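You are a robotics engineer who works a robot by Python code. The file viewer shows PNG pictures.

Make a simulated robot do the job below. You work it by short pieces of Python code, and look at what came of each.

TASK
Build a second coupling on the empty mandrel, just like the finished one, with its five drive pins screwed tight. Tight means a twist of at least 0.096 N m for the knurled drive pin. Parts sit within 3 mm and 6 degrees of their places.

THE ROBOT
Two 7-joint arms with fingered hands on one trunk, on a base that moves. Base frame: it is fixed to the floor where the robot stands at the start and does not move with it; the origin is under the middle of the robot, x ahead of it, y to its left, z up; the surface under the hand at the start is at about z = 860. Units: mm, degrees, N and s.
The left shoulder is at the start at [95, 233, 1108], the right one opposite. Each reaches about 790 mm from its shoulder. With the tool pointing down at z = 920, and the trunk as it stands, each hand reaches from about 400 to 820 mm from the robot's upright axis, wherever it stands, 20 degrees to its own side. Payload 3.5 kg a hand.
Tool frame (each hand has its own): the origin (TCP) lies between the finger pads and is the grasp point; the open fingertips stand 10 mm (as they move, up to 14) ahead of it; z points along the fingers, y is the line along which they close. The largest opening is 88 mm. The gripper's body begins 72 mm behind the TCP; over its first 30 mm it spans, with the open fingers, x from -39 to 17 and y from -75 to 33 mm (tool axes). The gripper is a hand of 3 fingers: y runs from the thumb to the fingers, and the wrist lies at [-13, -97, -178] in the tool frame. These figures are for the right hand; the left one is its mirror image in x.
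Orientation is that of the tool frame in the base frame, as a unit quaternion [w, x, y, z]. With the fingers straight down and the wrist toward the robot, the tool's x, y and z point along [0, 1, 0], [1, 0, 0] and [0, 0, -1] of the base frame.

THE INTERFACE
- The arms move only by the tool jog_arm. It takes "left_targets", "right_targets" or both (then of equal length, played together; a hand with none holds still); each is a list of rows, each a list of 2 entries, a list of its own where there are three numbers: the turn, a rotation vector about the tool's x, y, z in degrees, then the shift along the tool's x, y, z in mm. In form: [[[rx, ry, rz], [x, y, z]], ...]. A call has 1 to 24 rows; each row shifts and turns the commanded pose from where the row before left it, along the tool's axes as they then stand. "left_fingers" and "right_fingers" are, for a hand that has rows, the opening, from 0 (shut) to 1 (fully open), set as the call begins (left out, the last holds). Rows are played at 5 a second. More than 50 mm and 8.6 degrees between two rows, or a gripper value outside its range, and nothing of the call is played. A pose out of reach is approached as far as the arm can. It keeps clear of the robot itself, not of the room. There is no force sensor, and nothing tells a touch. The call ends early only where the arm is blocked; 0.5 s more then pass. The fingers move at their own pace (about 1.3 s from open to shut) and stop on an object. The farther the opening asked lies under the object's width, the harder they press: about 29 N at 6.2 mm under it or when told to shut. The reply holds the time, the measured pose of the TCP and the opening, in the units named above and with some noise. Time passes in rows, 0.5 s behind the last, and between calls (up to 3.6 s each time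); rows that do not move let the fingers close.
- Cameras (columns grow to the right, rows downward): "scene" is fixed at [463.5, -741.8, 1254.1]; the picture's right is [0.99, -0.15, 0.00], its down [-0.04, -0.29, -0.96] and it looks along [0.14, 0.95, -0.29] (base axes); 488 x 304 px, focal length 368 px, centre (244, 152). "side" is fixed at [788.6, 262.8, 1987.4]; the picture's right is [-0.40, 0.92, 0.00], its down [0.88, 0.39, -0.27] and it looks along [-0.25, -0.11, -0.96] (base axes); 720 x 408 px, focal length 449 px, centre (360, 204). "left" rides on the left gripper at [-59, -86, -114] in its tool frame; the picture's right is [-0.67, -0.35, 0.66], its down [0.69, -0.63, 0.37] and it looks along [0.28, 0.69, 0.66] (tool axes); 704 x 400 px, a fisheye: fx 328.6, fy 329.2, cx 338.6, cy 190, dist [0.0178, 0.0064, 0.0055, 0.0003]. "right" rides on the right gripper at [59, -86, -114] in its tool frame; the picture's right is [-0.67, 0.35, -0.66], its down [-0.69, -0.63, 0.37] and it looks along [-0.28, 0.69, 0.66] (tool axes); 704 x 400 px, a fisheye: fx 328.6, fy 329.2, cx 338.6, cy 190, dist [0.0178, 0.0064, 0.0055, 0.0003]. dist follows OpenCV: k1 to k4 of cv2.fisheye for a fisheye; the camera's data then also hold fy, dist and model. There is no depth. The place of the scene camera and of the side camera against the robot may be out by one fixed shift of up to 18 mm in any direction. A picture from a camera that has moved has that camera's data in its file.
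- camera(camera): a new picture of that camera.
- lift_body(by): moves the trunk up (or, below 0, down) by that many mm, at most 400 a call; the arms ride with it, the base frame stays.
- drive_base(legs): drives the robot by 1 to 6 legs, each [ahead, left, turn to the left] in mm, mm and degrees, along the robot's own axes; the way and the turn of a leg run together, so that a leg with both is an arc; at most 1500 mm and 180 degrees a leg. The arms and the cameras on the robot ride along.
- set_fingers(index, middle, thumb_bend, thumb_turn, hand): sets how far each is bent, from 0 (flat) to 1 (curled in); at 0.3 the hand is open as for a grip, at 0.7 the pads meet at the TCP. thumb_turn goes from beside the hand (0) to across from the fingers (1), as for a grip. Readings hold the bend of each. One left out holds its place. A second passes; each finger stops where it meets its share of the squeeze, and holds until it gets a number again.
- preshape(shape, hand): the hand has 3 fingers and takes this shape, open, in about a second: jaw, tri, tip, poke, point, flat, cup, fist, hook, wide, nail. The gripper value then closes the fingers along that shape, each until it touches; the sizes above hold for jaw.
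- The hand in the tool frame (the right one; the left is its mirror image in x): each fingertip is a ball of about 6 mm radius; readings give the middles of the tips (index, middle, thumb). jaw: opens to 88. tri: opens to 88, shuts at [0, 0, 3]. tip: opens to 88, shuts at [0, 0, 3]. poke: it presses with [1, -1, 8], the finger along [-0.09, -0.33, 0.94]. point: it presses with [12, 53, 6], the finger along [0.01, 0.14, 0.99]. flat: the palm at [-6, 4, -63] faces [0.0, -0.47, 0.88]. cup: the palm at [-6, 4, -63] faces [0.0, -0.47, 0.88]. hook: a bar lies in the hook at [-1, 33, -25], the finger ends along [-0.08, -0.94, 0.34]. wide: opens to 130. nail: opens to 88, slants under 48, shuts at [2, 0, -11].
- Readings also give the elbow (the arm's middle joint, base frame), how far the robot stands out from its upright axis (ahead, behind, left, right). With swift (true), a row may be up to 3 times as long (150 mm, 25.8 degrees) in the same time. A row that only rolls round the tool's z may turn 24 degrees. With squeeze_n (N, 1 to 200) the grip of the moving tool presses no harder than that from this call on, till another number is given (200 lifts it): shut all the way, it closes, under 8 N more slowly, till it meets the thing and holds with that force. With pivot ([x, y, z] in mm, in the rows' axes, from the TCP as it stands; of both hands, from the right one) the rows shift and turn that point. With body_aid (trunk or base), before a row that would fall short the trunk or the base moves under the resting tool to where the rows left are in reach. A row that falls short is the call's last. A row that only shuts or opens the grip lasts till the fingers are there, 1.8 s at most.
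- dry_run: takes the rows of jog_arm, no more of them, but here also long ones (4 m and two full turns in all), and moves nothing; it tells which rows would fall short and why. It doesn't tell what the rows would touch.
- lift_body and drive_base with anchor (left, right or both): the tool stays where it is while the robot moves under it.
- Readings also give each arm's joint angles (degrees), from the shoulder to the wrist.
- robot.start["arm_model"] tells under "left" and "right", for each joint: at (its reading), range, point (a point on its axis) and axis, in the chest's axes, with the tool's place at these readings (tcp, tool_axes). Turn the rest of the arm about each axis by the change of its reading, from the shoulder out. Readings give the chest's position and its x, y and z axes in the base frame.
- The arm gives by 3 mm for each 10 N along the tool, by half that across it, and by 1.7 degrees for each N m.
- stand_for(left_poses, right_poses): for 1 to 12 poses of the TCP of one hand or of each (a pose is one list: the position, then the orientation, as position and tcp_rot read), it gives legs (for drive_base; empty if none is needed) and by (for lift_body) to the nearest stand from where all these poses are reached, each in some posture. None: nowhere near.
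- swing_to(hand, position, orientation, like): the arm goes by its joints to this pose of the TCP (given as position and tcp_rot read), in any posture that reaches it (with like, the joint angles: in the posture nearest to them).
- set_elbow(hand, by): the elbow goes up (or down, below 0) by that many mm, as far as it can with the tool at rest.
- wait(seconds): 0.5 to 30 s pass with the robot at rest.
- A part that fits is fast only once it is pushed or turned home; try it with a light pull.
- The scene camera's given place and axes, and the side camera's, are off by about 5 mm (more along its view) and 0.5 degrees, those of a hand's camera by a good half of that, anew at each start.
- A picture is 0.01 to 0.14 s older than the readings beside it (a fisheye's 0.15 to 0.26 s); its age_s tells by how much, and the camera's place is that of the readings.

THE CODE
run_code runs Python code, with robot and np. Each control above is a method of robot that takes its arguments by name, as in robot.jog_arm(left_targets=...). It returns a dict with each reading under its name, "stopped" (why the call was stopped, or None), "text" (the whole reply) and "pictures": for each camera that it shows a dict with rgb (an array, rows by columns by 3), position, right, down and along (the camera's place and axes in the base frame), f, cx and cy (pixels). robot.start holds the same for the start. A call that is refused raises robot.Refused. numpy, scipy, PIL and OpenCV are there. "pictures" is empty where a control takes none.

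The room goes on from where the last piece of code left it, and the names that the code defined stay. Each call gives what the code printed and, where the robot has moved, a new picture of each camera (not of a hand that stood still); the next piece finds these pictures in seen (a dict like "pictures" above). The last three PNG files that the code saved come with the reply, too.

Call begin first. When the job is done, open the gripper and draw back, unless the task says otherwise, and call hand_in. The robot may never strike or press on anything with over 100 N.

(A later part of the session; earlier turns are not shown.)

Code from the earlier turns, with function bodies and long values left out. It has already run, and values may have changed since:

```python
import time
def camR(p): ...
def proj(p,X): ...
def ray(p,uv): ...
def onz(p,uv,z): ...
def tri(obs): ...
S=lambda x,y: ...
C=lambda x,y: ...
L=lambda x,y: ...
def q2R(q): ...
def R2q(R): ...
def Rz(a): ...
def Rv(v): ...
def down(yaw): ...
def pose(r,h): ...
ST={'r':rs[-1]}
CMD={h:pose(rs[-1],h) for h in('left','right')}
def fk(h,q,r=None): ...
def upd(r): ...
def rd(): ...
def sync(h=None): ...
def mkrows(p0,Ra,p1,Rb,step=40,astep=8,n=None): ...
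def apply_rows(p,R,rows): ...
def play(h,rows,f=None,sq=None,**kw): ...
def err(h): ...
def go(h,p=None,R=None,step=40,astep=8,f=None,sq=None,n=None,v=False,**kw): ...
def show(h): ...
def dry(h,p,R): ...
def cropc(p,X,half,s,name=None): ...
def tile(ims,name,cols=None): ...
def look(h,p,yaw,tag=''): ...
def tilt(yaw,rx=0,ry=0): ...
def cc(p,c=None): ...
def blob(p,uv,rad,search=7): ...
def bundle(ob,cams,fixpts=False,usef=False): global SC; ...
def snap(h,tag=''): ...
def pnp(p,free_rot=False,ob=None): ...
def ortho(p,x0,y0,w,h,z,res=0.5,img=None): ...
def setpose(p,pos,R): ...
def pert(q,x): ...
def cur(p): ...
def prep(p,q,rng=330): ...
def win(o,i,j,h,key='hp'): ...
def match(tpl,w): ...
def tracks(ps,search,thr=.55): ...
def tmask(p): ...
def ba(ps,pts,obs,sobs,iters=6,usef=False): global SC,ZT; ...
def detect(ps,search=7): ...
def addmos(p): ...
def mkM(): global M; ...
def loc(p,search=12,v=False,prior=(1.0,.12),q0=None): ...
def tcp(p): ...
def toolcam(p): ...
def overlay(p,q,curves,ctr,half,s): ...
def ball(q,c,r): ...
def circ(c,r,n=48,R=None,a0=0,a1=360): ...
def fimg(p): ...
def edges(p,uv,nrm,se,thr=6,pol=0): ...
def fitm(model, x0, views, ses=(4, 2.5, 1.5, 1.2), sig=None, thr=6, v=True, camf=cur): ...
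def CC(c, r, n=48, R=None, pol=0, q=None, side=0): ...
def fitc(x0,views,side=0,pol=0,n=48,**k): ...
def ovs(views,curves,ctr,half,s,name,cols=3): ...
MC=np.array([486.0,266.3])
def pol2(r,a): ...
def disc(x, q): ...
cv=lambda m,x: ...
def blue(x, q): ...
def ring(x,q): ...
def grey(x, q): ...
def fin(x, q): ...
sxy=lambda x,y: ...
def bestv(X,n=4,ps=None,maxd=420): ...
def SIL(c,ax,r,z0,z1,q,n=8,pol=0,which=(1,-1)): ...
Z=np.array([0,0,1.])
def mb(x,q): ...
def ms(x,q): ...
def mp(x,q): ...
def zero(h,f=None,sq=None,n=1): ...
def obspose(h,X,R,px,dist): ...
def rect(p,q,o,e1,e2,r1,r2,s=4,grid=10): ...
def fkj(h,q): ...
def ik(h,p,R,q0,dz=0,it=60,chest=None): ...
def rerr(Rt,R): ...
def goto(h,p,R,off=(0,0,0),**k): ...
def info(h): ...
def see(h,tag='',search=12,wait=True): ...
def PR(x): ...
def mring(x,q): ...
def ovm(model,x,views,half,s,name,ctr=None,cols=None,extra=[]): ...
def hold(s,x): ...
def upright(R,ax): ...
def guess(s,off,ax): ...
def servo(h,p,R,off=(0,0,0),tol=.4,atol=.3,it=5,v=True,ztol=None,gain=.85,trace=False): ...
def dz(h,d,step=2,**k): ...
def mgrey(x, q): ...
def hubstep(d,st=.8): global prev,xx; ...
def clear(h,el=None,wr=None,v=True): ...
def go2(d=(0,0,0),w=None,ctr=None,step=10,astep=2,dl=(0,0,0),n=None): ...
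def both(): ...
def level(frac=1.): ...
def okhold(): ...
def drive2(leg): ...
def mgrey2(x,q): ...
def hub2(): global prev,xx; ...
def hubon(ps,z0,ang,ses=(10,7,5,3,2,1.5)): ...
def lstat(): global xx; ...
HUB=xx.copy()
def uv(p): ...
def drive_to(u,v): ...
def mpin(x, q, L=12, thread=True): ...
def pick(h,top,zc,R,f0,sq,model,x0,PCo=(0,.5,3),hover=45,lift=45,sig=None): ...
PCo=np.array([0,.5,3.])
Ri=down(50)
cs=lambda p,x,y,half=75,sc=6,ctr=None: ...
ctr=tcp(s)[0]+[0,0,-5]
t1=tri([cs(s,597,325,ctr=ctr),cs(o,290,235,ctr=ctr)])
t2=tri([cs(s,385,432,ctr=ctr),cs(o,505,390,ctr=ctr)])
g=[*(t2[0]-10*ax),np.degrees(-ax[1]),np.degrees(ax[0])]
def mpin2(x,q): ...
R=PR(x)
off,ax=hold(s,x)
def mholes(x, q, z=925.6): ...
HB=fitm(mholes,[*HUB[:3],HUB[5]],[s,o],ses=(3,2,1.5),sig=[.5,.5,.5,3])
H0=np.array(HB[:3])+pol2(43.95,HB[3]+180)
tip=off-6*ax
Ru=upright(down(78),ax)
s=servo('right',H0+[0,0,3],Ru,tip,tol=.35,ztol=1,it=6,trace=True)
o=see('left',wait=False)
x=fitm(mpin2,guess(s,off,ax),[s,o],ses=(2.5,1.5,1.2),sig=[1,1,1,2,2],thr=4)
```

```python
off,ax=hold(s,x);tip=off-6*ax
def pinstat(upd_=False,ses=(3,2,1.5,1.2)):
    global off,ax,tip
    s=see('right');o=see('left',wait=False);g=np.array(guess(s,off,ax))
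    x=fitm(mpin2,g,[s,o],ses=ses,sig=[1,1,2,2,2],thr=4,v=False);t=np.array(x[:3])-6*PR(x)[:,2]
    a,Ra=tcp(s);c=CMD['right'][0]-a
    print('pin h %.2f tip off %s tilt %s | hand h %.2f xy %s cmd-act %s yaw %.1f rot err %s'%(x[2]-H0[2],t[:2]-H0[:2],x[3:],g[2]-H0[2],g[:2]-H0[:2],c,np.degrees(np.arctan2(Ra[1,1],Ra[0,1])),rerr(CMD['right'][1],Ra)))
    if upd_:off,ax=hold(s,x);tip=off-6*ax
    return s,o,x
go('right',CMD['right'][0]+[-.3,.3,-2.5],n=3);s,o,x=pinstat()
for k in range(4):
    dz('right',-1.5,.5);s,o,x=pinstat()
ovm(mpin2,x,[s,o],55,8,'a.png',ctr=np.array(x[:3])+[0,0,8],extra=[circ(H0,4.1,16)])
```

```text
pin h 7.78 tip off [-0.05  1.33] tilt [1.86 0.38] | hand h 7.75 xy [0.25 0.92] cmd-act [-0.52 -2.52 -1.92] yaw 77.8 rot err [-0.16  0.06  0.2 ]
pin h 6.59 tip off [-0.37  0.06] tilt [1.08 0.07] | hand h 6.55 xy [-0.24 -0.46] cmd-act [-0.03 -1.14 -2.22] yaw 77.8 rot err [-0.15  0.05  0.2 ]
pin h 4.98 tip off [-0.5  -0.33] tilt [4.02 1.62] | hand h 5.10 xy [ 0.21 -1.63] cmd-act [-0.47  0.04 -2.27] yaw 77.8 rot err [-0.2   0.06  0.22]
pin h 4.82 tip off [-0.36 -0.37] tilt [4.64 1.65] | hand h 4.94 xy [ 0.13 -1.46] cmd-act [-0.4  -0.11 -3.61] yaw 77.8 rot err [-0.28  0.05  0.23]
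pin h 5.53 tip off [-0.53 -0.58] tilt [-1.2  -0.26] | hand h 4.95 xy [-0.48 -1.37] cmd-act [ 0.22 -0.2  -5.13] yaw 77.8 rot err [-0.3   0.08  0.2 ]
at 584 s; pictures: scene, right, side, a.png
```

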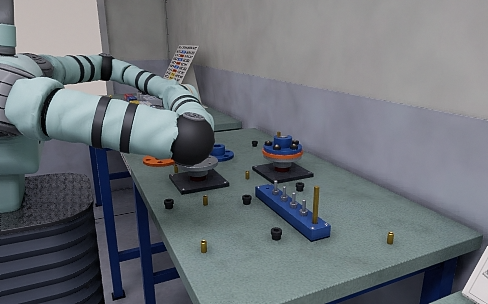

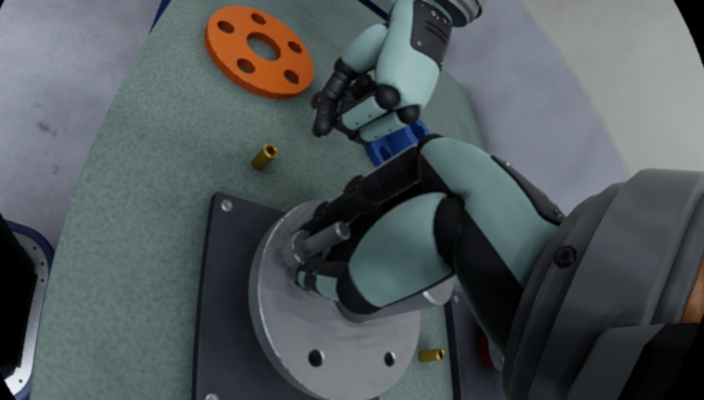

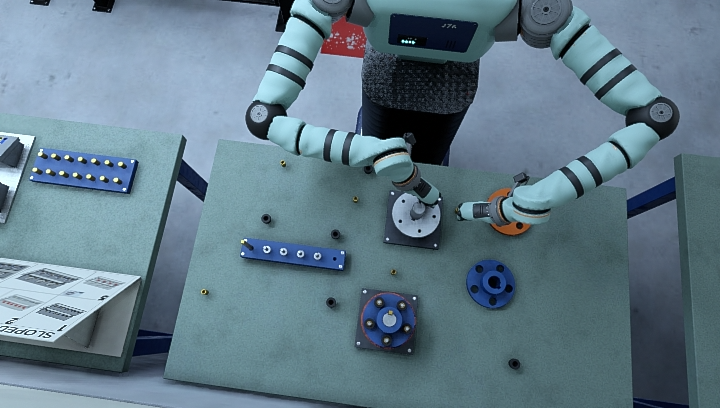

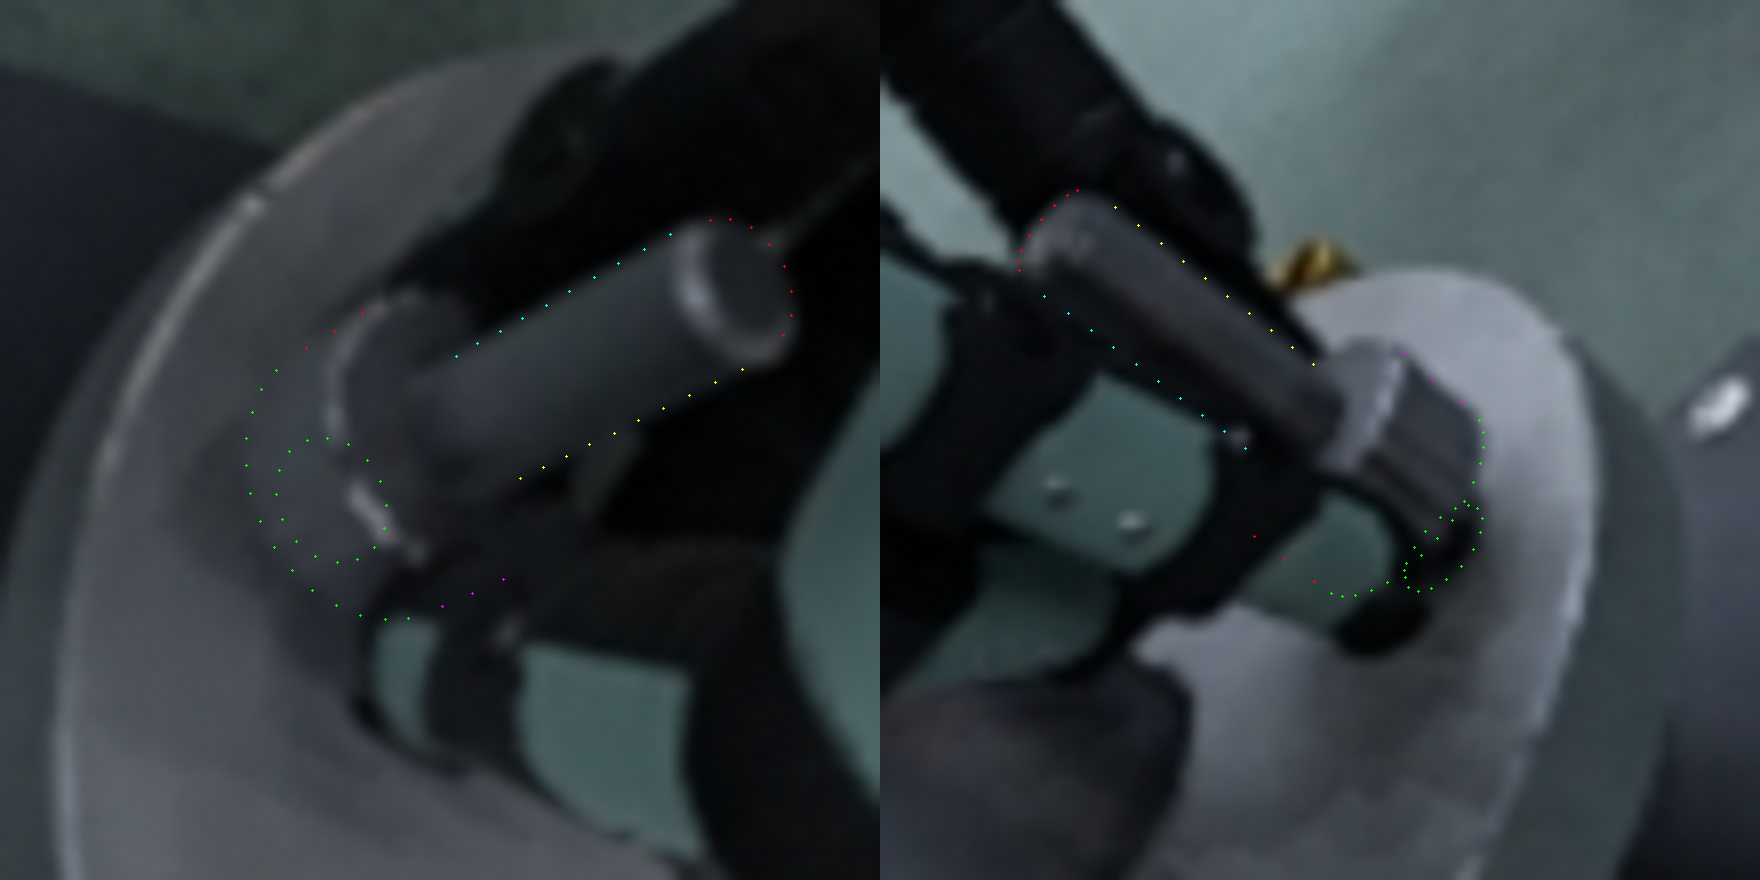

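```python
def turn(h,deg,ctr,d=(0,0,0),astep=6,f=None,sq=None):
    p0,Ra=CMD[h];n=int(max(1,np.ceil(abs(deg)/astep)));rows=[];pp,Rp_=p0,Ra;ctr=np.array(ctr,float)
    for t in np.linspace(0,1,n+1)[1:]:
        Q=Rz(deg*t);p1=ctr+Q@(p0-ctr)+np.array(d)*t;R1=Q@Ra;rows+=mkrows(pp,Rp_,p1,R1,n=1);pp,Rp_=p1,R1
    return play(h,rows,f,sq)
off,ax=hold(s,x);tip=off-6*ax
cc_=CMD['right'][0]+CMD['right'][1]@off
turn('right',-12,cc_,(0,0,1),3);s,o,x=pinstat()
dz('right',2,.5);s,o,x=pinstat()
dz('right',1.5,.5);s,o,x=pinstat()
ovm(mpin2,x,[s,o],55,8,'a.png',ctr=np.array(x[:3])+[0,0,8],extra=[circ(H0,4.1,16)]);info('right')
```

```text
pin h 5.43 tip off [-0.01 -0.14] tilt [-0.09 -0.77] | hand h 5.72 xy [ 0.77 -1.06] cmd-act [-1.12  0.41 -4.3 ] yaw 66.1 rot err [-0.53 -0.03 -0.07]
pin h 5.50 tip off [-0.01  0.  ] tilt [ 0.02 -0.7 ] | hand h 5.74 xy [ 0.8  -0.91] cmd-act [-1.15  0.26 -2.32] yaw 66.0 rot err [-0.52 -0.03 -0.06]
pin h 4.96 tip off [ 0.47 -1.8 ] tilt [-0.89 -0.56] | hand h 6.50 xy [ 1.5  -1.16] cmd-act [-1.85  0.51 -1.58] yaw 65.9 rot err [-0.43 -0.01  0.05]
right w 0.1 tips [[9.3, 7.5, 4.7], [-8.9, -7.2, -2.9], [1.0, -13.0, 1.9]] q [74.9, 38.3, -64.5, 112.9, 77.0, -76.0, 63.2] elbow [461.9, -117.6, 1095.5]
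at 589 s; pictures: scene, right, side, a.png
```

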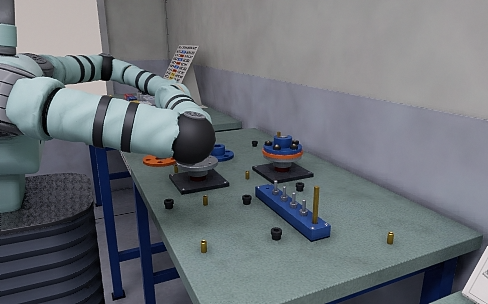

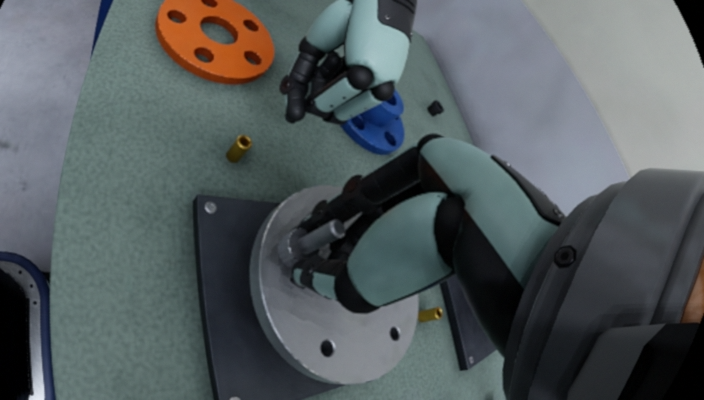

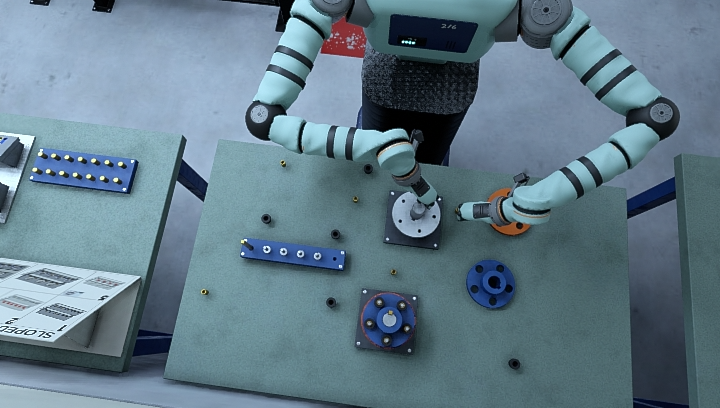

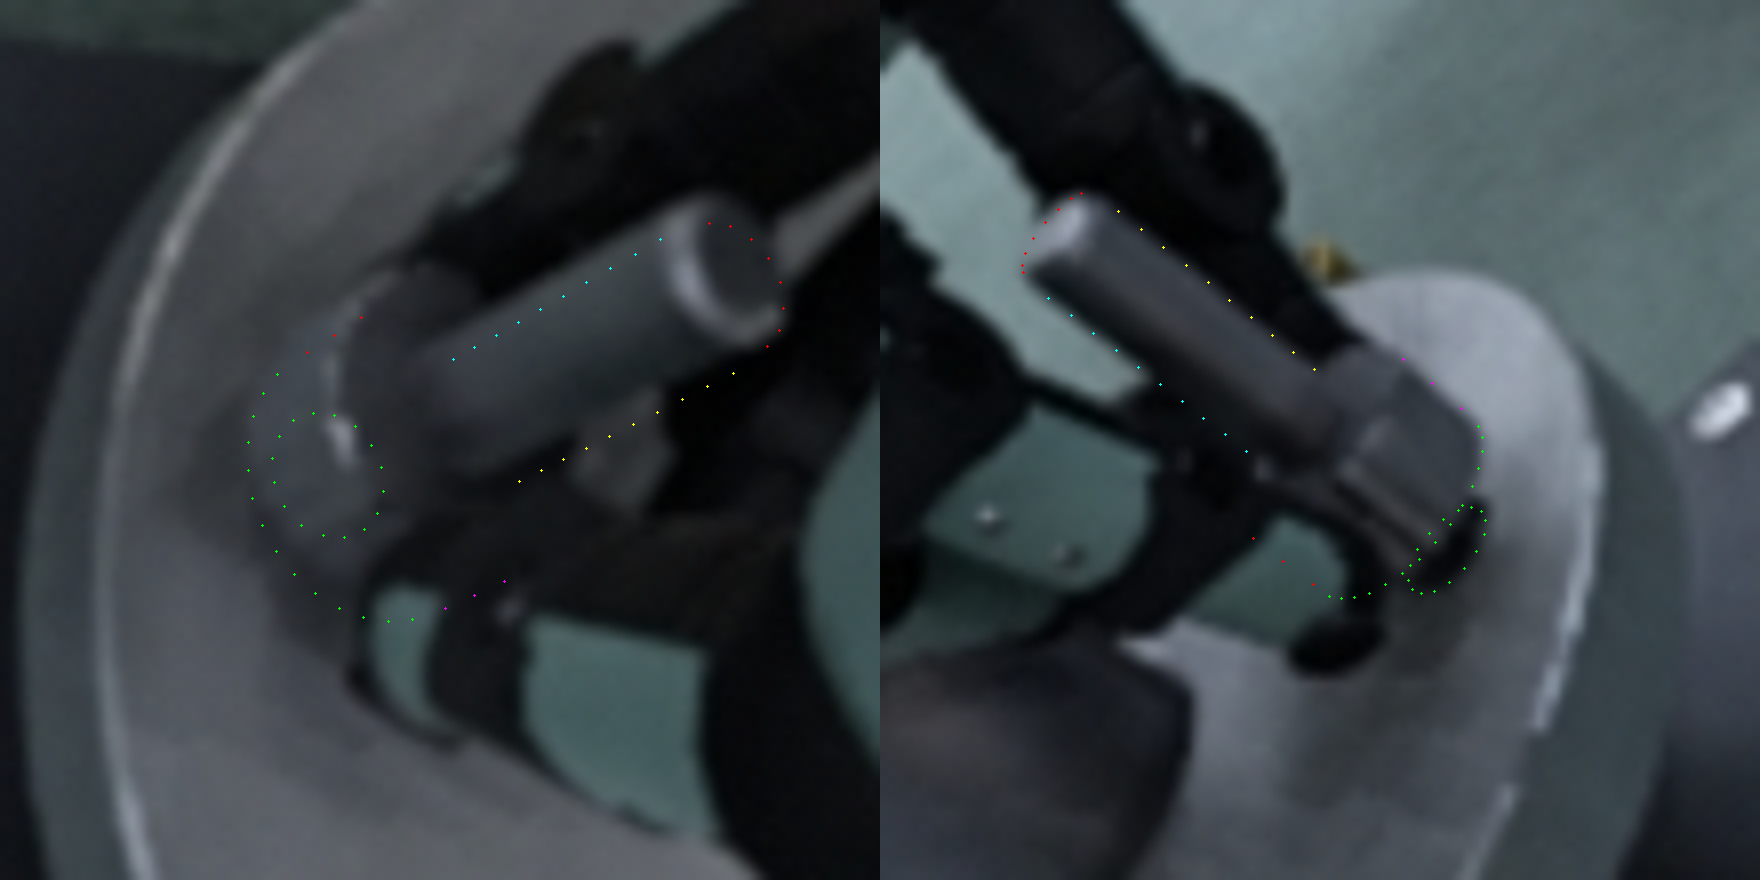

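```python
zero('right',.38,20,n=4);dz('right',6,2)
goto('right',H0+[0,0,22],down(80),PCo,step=3,astep=4)
s=see('right');o=see('left',wait=False);info('right')
def pinfit(ps,h0,H=None,ses=(3,2,1.5,1.2)):
    H=H0 if H is None else H
    return fitm(mpin,[*H[:2],H[2]+h0,0,0],ps,ses=ses,sig=[1,1,2,1,1],thr=4,v=False)
x=pinfit([s,o],5.4);print(x-[*H0,0,0])
ovm(mpin,x,[s,o],55,8,'a.png',ctr=np.array(x[:3])+[0,0,8],extra=[circ(H0,4.1,16)])
```

```text
right w 34.1 tips [[8.6, 23.2, 3.0], [-6.7, 21.8, 2.8], [0.4, -24.4, 1.9]] q [76.6, 38.6, -64.0, 111.8, 84.4, -73.1, 45.5] elbow [465.3, -114.7, 1106.6]
[-0.1   0.04  5.44 -0.08 -0.01]
at 593 s; pictures: scene, right, side, a.png
```

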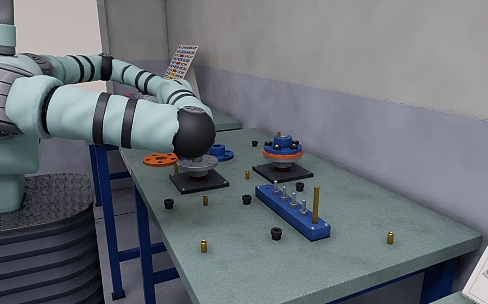

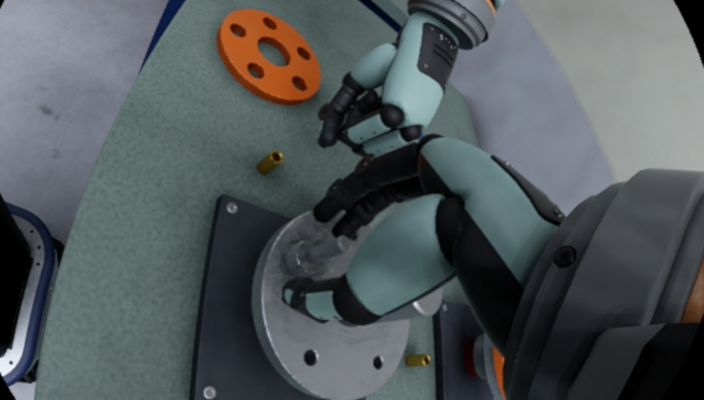

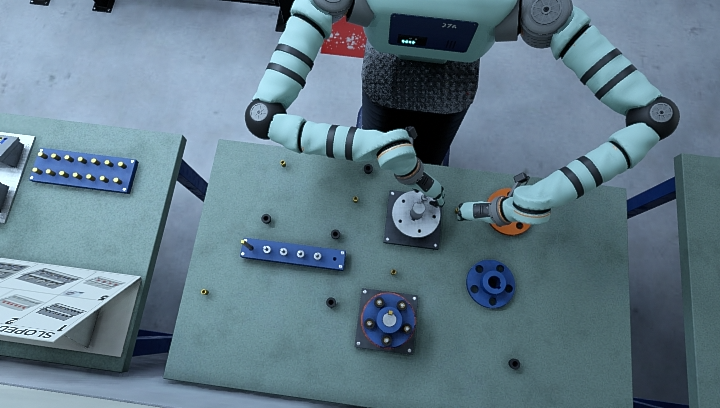

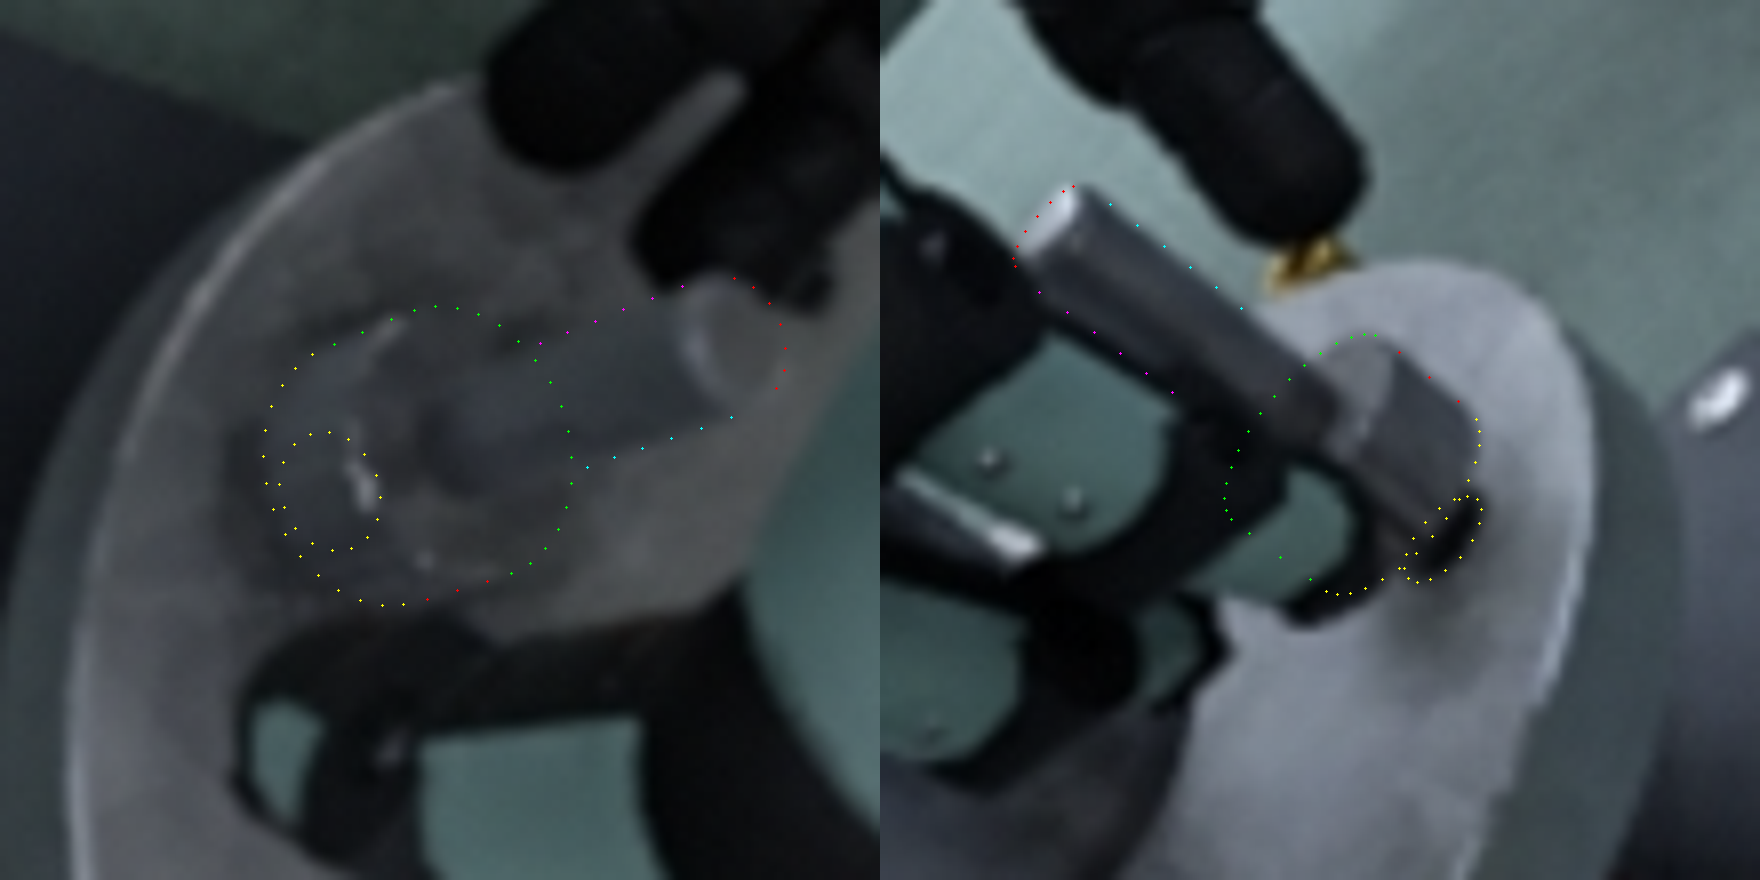

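```python
def zrows(n): return [[[0,0,0],[0,0,0]]]*n
def turnrows(h,deg,ctr,d=(0,0,0),astep=8):
    p0,Ra=CMD[h];n=int(max(1,np.ceil(abs(deg)/astep)));rows=[];pp,Rp_=p0,Ra;ctr=np.array(ctr,float)
    for t in np.linspace(0,1,n+1)[1:]:
        Q=Rz(deg*t);p1=ctr+Q@(p0-ctr)+np.array(d)*t;R1=Q@Ra;rows+=mkrows(pp,Rp_,p1,R1,n=1);pp,Rp_=p1,R1
    return rows
Y0,SW=126,76
def cctr(h='right',o=None): return CMD[h][0]+CMD[h][1]@(PCo if o is None else o)
turn('right',Y0-80,cctr(),(0,0,-6),6)
s=servo('right',H0+[0,0,5.4+6.3],down(Y0),PCo,tol=.6,ztol=.7,it=4);info('right')
for k in range(3):
    zero('right',0,15,n=5);t1=ST['r']['right_fingertips']
    play('right',turnrows('right',-SW,cctr(),(0,0,-.3)));s=see('right');o=see('left',wait=False);a,Ra=tcp(s)
    x=pinfit([o,s],x[2]-H0[2]);print('pin',x-[*H0,0,0],'hand',a+Ra@PCo-H0,'tips',t1,ST['r']['right_fingertips'])
    zero('right',.33,15,n=3);play('right',turnrows('right',SW,cctr()));s1=see('right');a,Ra=tcp(s1);print('   start',a+Ra@PCo-H0)
ovm(mpin,x,[s,o],55,8,'a.png',ctr=np.array(x[:3])+[0,0,8],extra=[circ(H0,4.1,16)])
```

```text
servo right 4 e [ 0.2  -0.17  0.03] w [-0.12  0.05  0.07] n 84
right w 34.1 tips [[8.6, 23.2, 3.0], [-6.7, 21.8, 2.8], [0.4, -24.4, 1.9]] q [75.4, 32.2, -59.5, 92.0, 121.6, -81.8, -18.9] elbow [460.0, -86.7, 1089.4]
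pin [ 0.51 -0.15  5.03 -0.43 -1.08] hand [ 0.28  0.49 11.43] tips [[9.5, 9.1, 4.3], [-6.6, 11.1, 3.2], [-1.3, -11.7, 2.7]] [[7.9, 9.0, 3.7], [-6.6, 11.1, 3.2], [0.0, -12.2, 2.0]]
   start [-0.15  0.98 11.63]
pin [ 0.61 -0.86  4.83  0.42 -0.56] hand [ 0.12 -0.64 11.43] tips [[7.2, 10.8, 2.8], [-7.9, 9.8, 2.5], [-0.7, -12.2, 1.6]] [[7.2, 10.8, 2.8], [-8.7, 11.2, 3.4], [-0.7, -12.2, 1.6]]
   start [ 0.37 -0.1  11.83]
pin [ 0.36  0.34  4.63  0.26 -0.5 ] hand [ 1.07 -0.6  11.89] tips [[6.9, 10.4, 3.0], [-8.5, 10.3, 2.8], [1.0, -11.8, 2.4]] [[6.9, 11.7, 3.7], [-9.2, 9.3, 3.2], [1.2, -11.4, 2.2]]
   start [ 0.53  0.05 12.27]
at 630 s; pictures: scene, right, side, a.png
```

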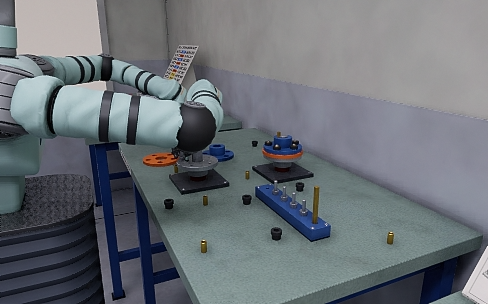

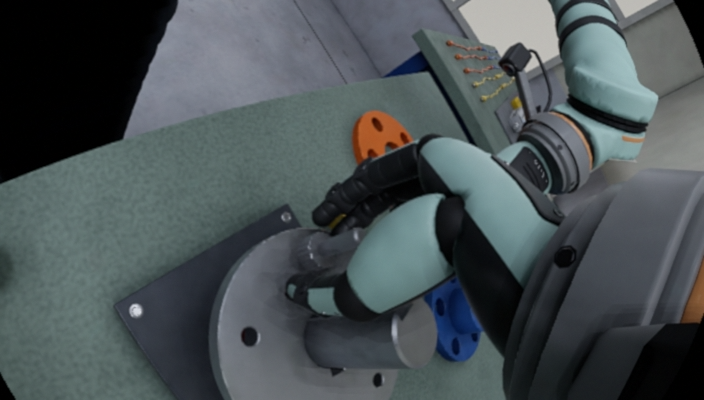

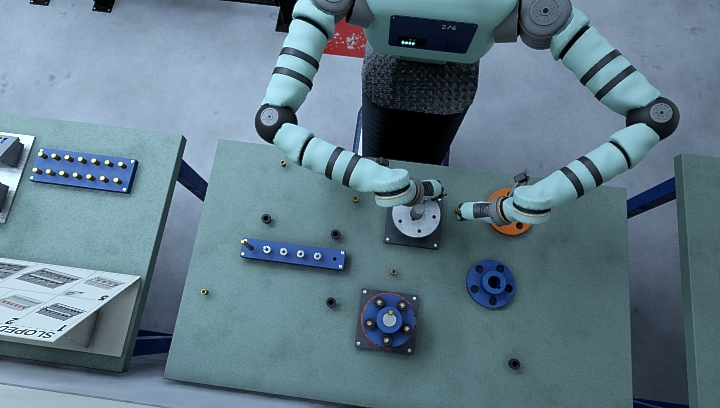

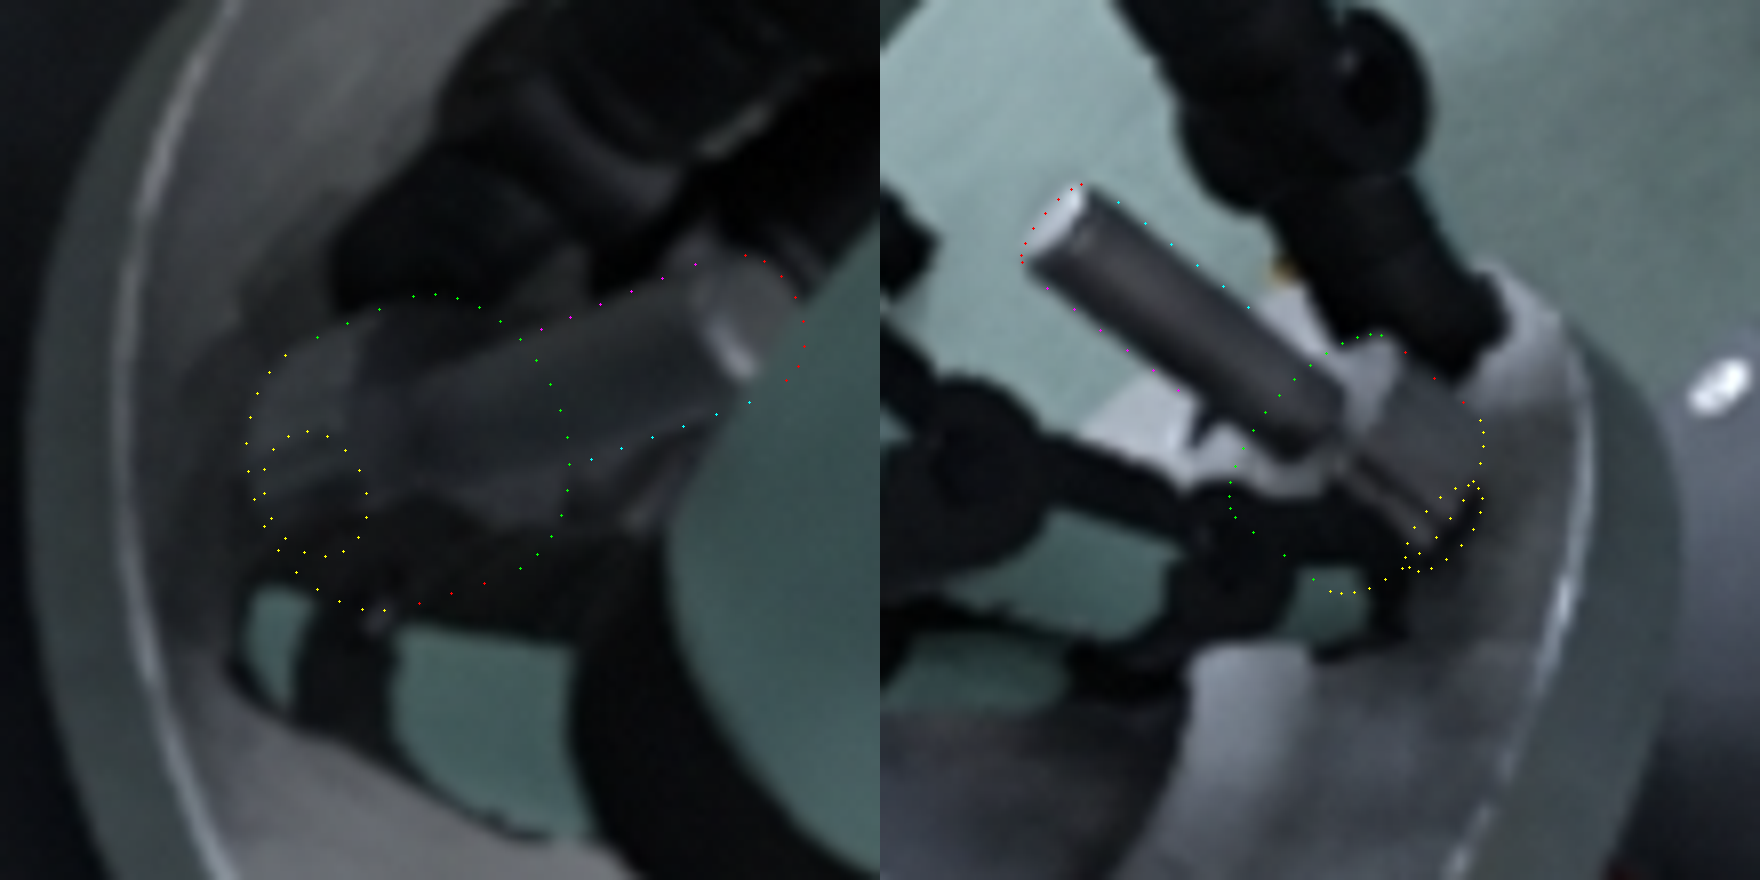

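```python
def recentre(H,hz,yaw,tol=.6):
    s=see('right');a,Ra=tcp(s);e=np.array([H[0],H[1],H[2]+hz])-(a+Ra@PCo)
    if s['n']>10 and np.linalg.norm(e)<6 and(np.hypot(*e[:2])>tol or abs(e[2])>.4):go('right',CMD['right'][0]+e*.8,n=1)
    return e
def stroke(H,h,sq=15,meas=True,sw=None,slow=8):
    sw=sw or SW
    e=recentre(H,max(h+6.3,9.3),Y0)
    play('right',zrows(4)+turnrows('right',-sw,cctr(),(0,0,-.25 if h>3 else 0),slow),0,sq)
    out=None
    if meas:
        s=see('right');o=see('left',wait=False);a,Ra=tcp(s);x=pinfit([o,s],max(h-.26,0),H);out=(x,s,o)
        print('start err',e,'pin',x-[*H,0,0],'hand',a+Ra@PCo-H,'twist %.2f'%rerr(CMD['right'][1],Ra)[2],'w',ST['r']['right_gripper_width'])
    play('right',zrows(4)+turnrows('right',sw,cctr()),.33,sq)
    return out
t=time.time();h=4.63
for k in range(14):
    out=stroke(H0,h,meas=k%2==1);h-=.264
    if out:x,s,o=out;h=.5*h+.5*(x[2]-H0[2])
print(h,time.time()-t)
ovm(mpin,x,[s,o],55,8,'a.png',ctr=np.array(x[:3])+[0,0,8],extra=[circ(H0,4.1,16)])
```

```text
start err [0.64 0.67 0.05] pin [ 0.63  1.42  4.14  0.27 -0.26] hand [0.45 0.12 9.54] twist 0.05 w 10.3
start err [ 0.15  0.35 -1.36] pin [ 0.56 -0.11  3.55  0.83 -0.16] hand [ 1.43 -0.29  9.5 ] twist 0.05 w 9.5
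start err [-1.24 -0.47  0.1 ] pin [ 0.78 -0.25  3.06 -0.01 -0.65] hand [1.02 0.17 9.26] twist 0.18 w 11.4
start err [1.42 0.84 0.38] pin [ 0.97 -0.82  2.62 -0.33 -1.2 ] hand [1.83 0.27 9.66] twist 0.04 w 8.2
start err [-1.11  0.02  0.41] pin [ 0.08 -1.95  0.67 -3.36 -0.91] hand [ 0.15 -0.85 10.  ] twist -0.12 w 11.6
start err [ 0.72  0.22 -0.27] pin [ 0.54 -0.02  1.53 -0.06 -1.21] hand [1.21 0.09 8.87] twist 0.12 w 11.0
start err [ 0.26  0.74 -0.35] pin [-0.64 -0.72 -0.11 -0.15  1.17] hand [ 0.79 -0.59  8.79] twist -0.08 w 10.9
0.27187538643929465 281.94606137275696
at 762 s; pictures: scene, right, side, a.png
```

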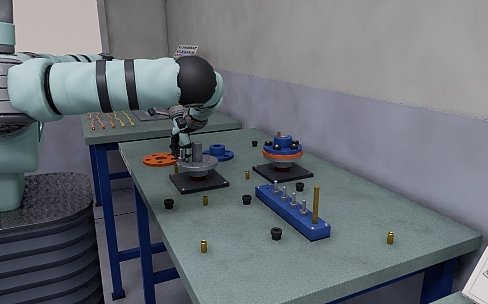

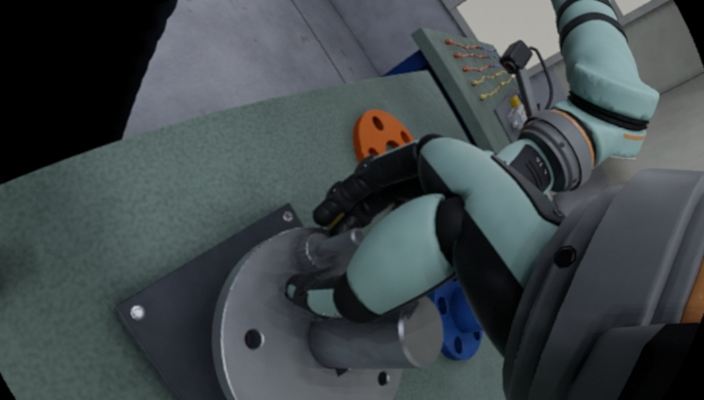

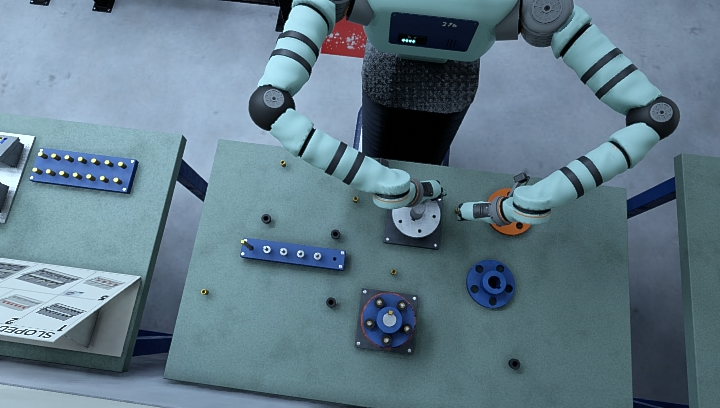

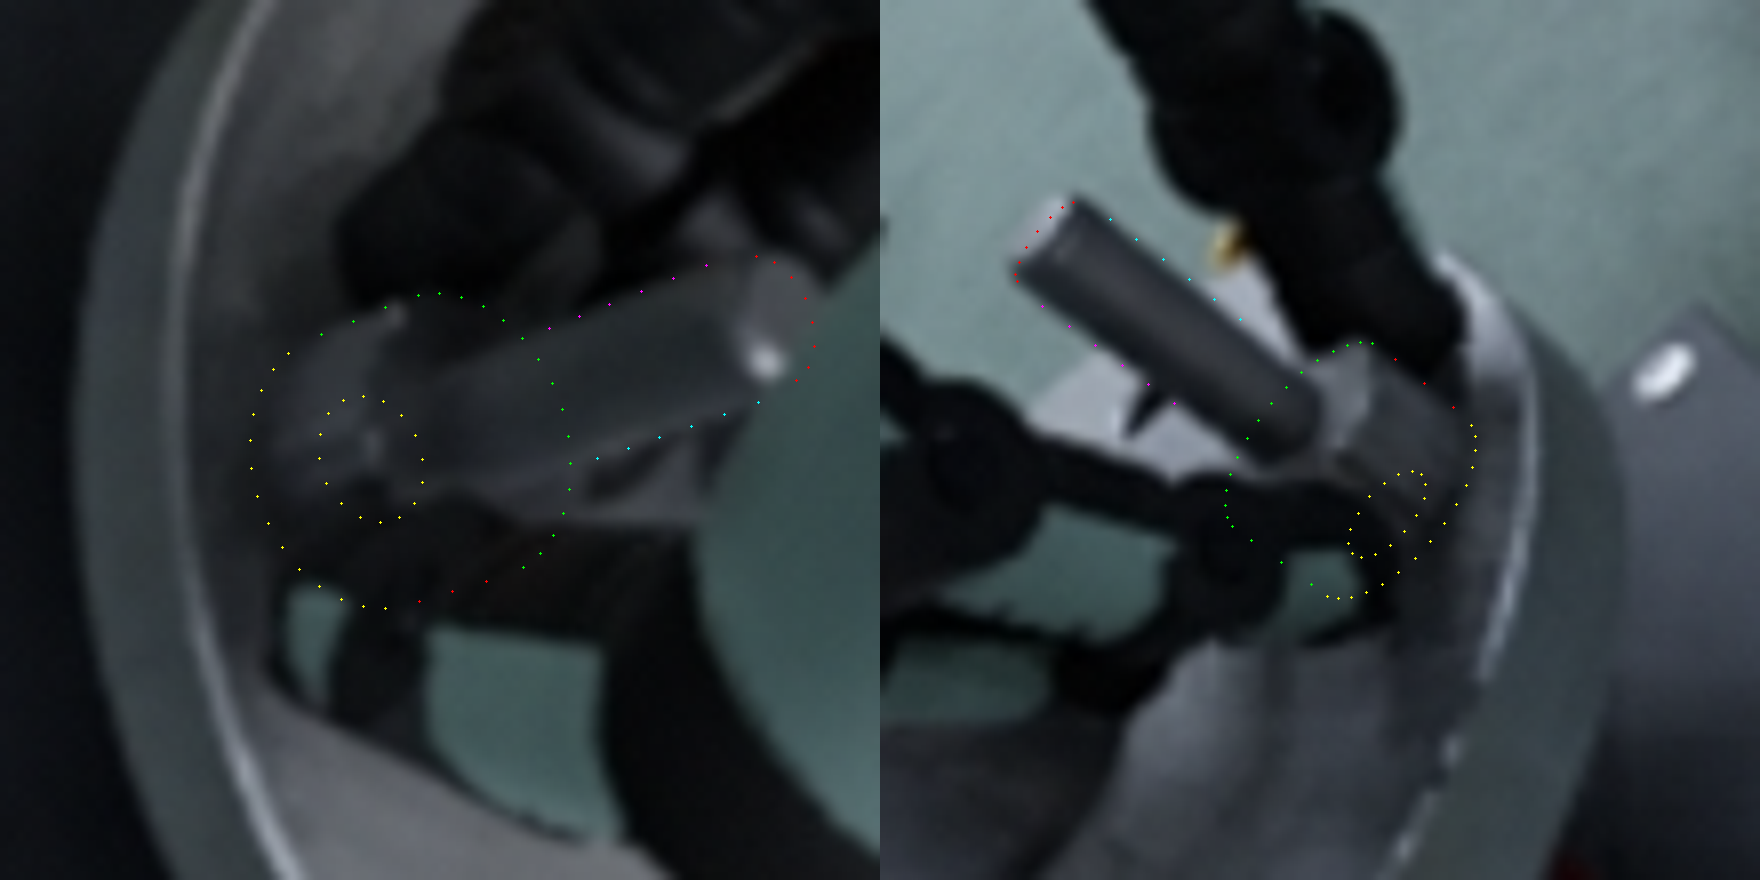

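```python
def mpv(x,q):  # vertical pin: x,y,z of collar bottom
    b=np.array(x[:3]);return [CC(b+35.8*Z,3.55,20,q=q,side=-1)]+SIL(b,Z,4,22,34,q,8)
def pinh(o,H,h0):
    rad=(H[:2]-MC)/np.linalg.norm(H[:2]-MC);tg=np.array([-rad[1],rad[0]])
    m=lambda x,q:mpv([*(H[:2]+x[0]*tg+x[1]*rad),H[2]+x[2]],q)
    return fitm(m,[0,0,h0],o,ses=(2.5,1.5,1.2),sig=[1.5,.4,1],thr=4,v=False)
def stroke(H,h,sq=15,meas=True,sw=None,slow=8,hz=9.3):
    sw=sw or SW
    e=recentre(H,max(h+6.3,hz),Y0)
    play('right',zrows(4 if sq<20 else 6)+turnrows('right',-sw,cctr(),(0,0,-.25 if h>3 else 0),slow),0,sq)
    out=None
    if meas:
        s=see('right');a,Ra=tcp(s);w=ST['r']['right_gripper_width'];tp=ST['r']['right_fingertips']
        zero('right',.33,sq,n=3);s2=see('right');o=see('left',wait=False);x=pinh([o,s2],H,max(h-.26,0));out=(x,s,o,s2)
        print('e',e,'pin',x,'hand',a+Ra@PCo-H,'twist %.2f rel %s'%(rerr(CMD['right'][1],Ra)[2],rerr(tcp(s2)[1],Ra)),'w',w,tp)
    play('right',zrows(0 if meas else 4)+turnrows('right',sw,cctr()),.33,sq)
    return out
h=.95;OUT=[]
for k in range(5):
    out=stroke(H0,h,sq=20);OUT.append(out);h=max(0,h-.264)
tile([cropc(cur(p),H0+[0,0,12],40,5) for out in OUT for p in(out[2],)]+[cropc(cur(out[1]),H0+[0,0,12],40,5) for out in OUT],'a.png',5) if 0 else None
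tile([cropc(cur(out[2]),H0+[0,0,14],40,4) for out in OUT]+[cropc(cur(out[1]),H0+[0,0,12],53,3) for out in OUT],'a.png',5)
```

```text
e [-0.75  0.13 -0.31] pin [0.05 0.27 0.6 ] hand [ 1.15 -0.46  8.46] twist 0.10 rel [-0.09 -0.   -0.04] w 10.6 [[7.2, 11.4, 2.7], [-9.1, 7.8, 2.9], [1.6, -12.7, 1.8]]
e [0.94 0.51 0.02] pin [ 0.46  0.31 -0.25] hand [ 5.04 -1.45  8.91] twist 0.35 rel [-0.35  0.18  0.27] w 7.6 [[6.1, 14.5, 3.5], [-7.7, -0.9, -1.2], [0.2, -7.7, 0.5]]
e [ 0.16 -0.62 -0.15] pin [1.05 0.68 0.01] hand [-3.36  1.32  9.48] twist -0.14 rel [-0.23 -0.05 -0.28] w 1.6 [[7.2, -4.0, 1.2], [-6.4, 19.9, 4.6], [-0.3, -2.7, 1.4]]
e [-0.13  0.52 -0.4 ] pin [-0.1   0.38  0.55] hand [0.58 0.36 8.25] twist 0.27 rel [-0.01  0.02  0.05] w 0.0 [[7.1, 0.1, 2.0], [-8.4, -5.4, -1.5], [-0.3, 6.9, -1.9]]
e [-0.57  0.4   0.11] pin [ 0.39  0.47 -0.42] hand [0.04 0.7  8.37] twist -0.10 rel [ 0.05 -0.01 -0.01] w 0.0 [[4.9, -0.1, 1.8], [-8.6, -0.1, 2.0], [-1.0, 2.5, -0.1]]
at 818 s; pictures: scene, side, a.png
```

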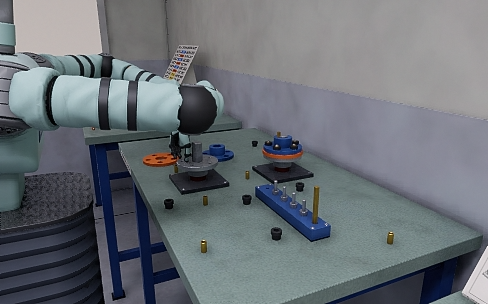

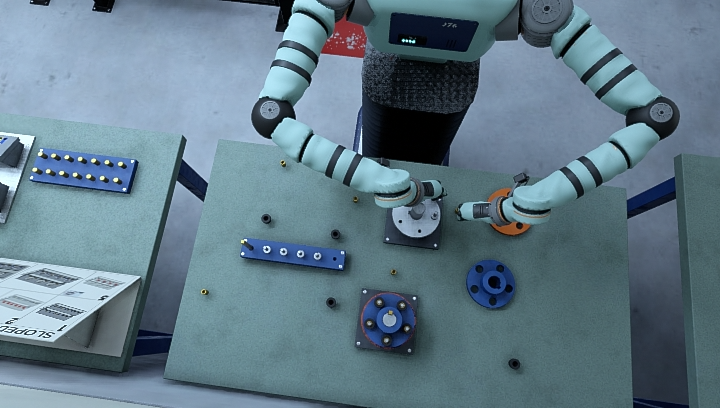

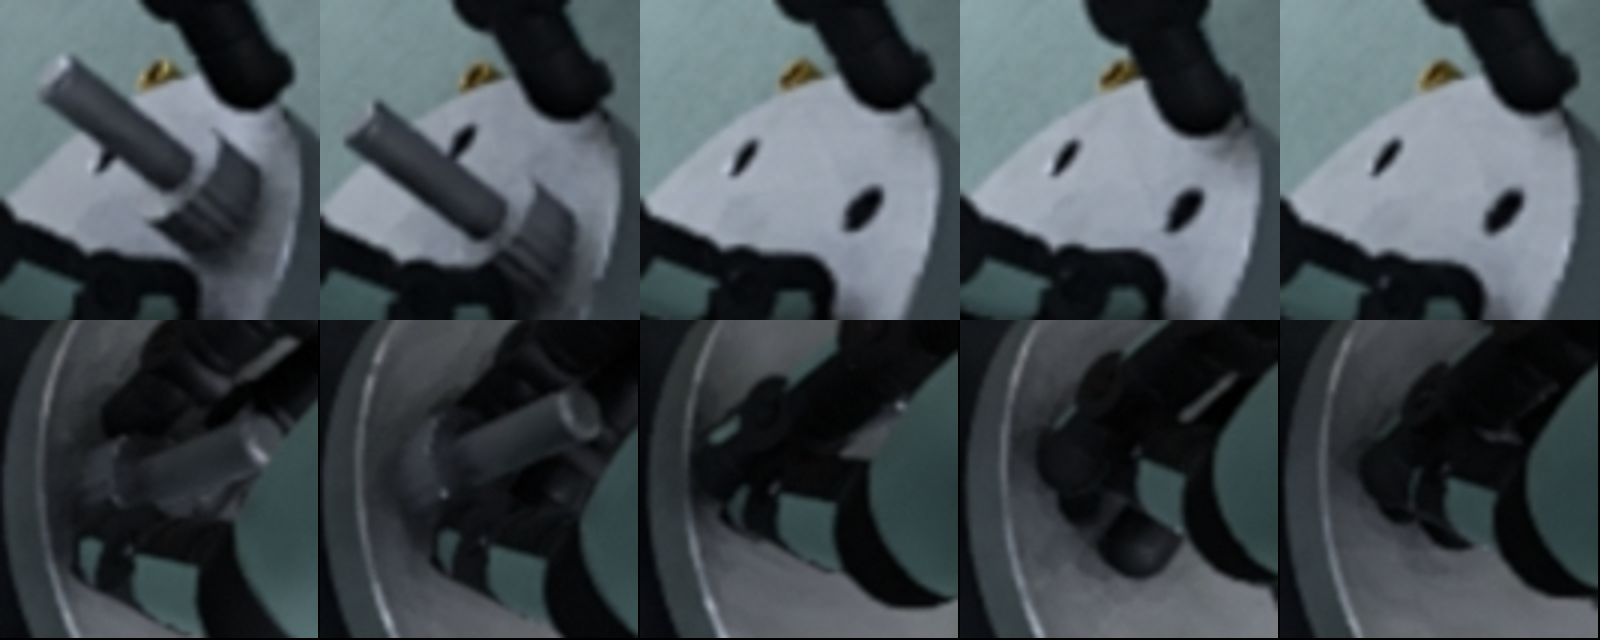

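```python
dz('right',75,6);go('right',[470,215,1040],down(45),step=15,astep=6)
s=see('right');o=see('left',wait=False)
rect(s,cur(s),[*MC,925.5],[1,0,0],[0,-1,0],(-70,70),(-70,70),6).save('a.png')
```

```text
at 824 s; pictures: scene, right, side, a.png
```

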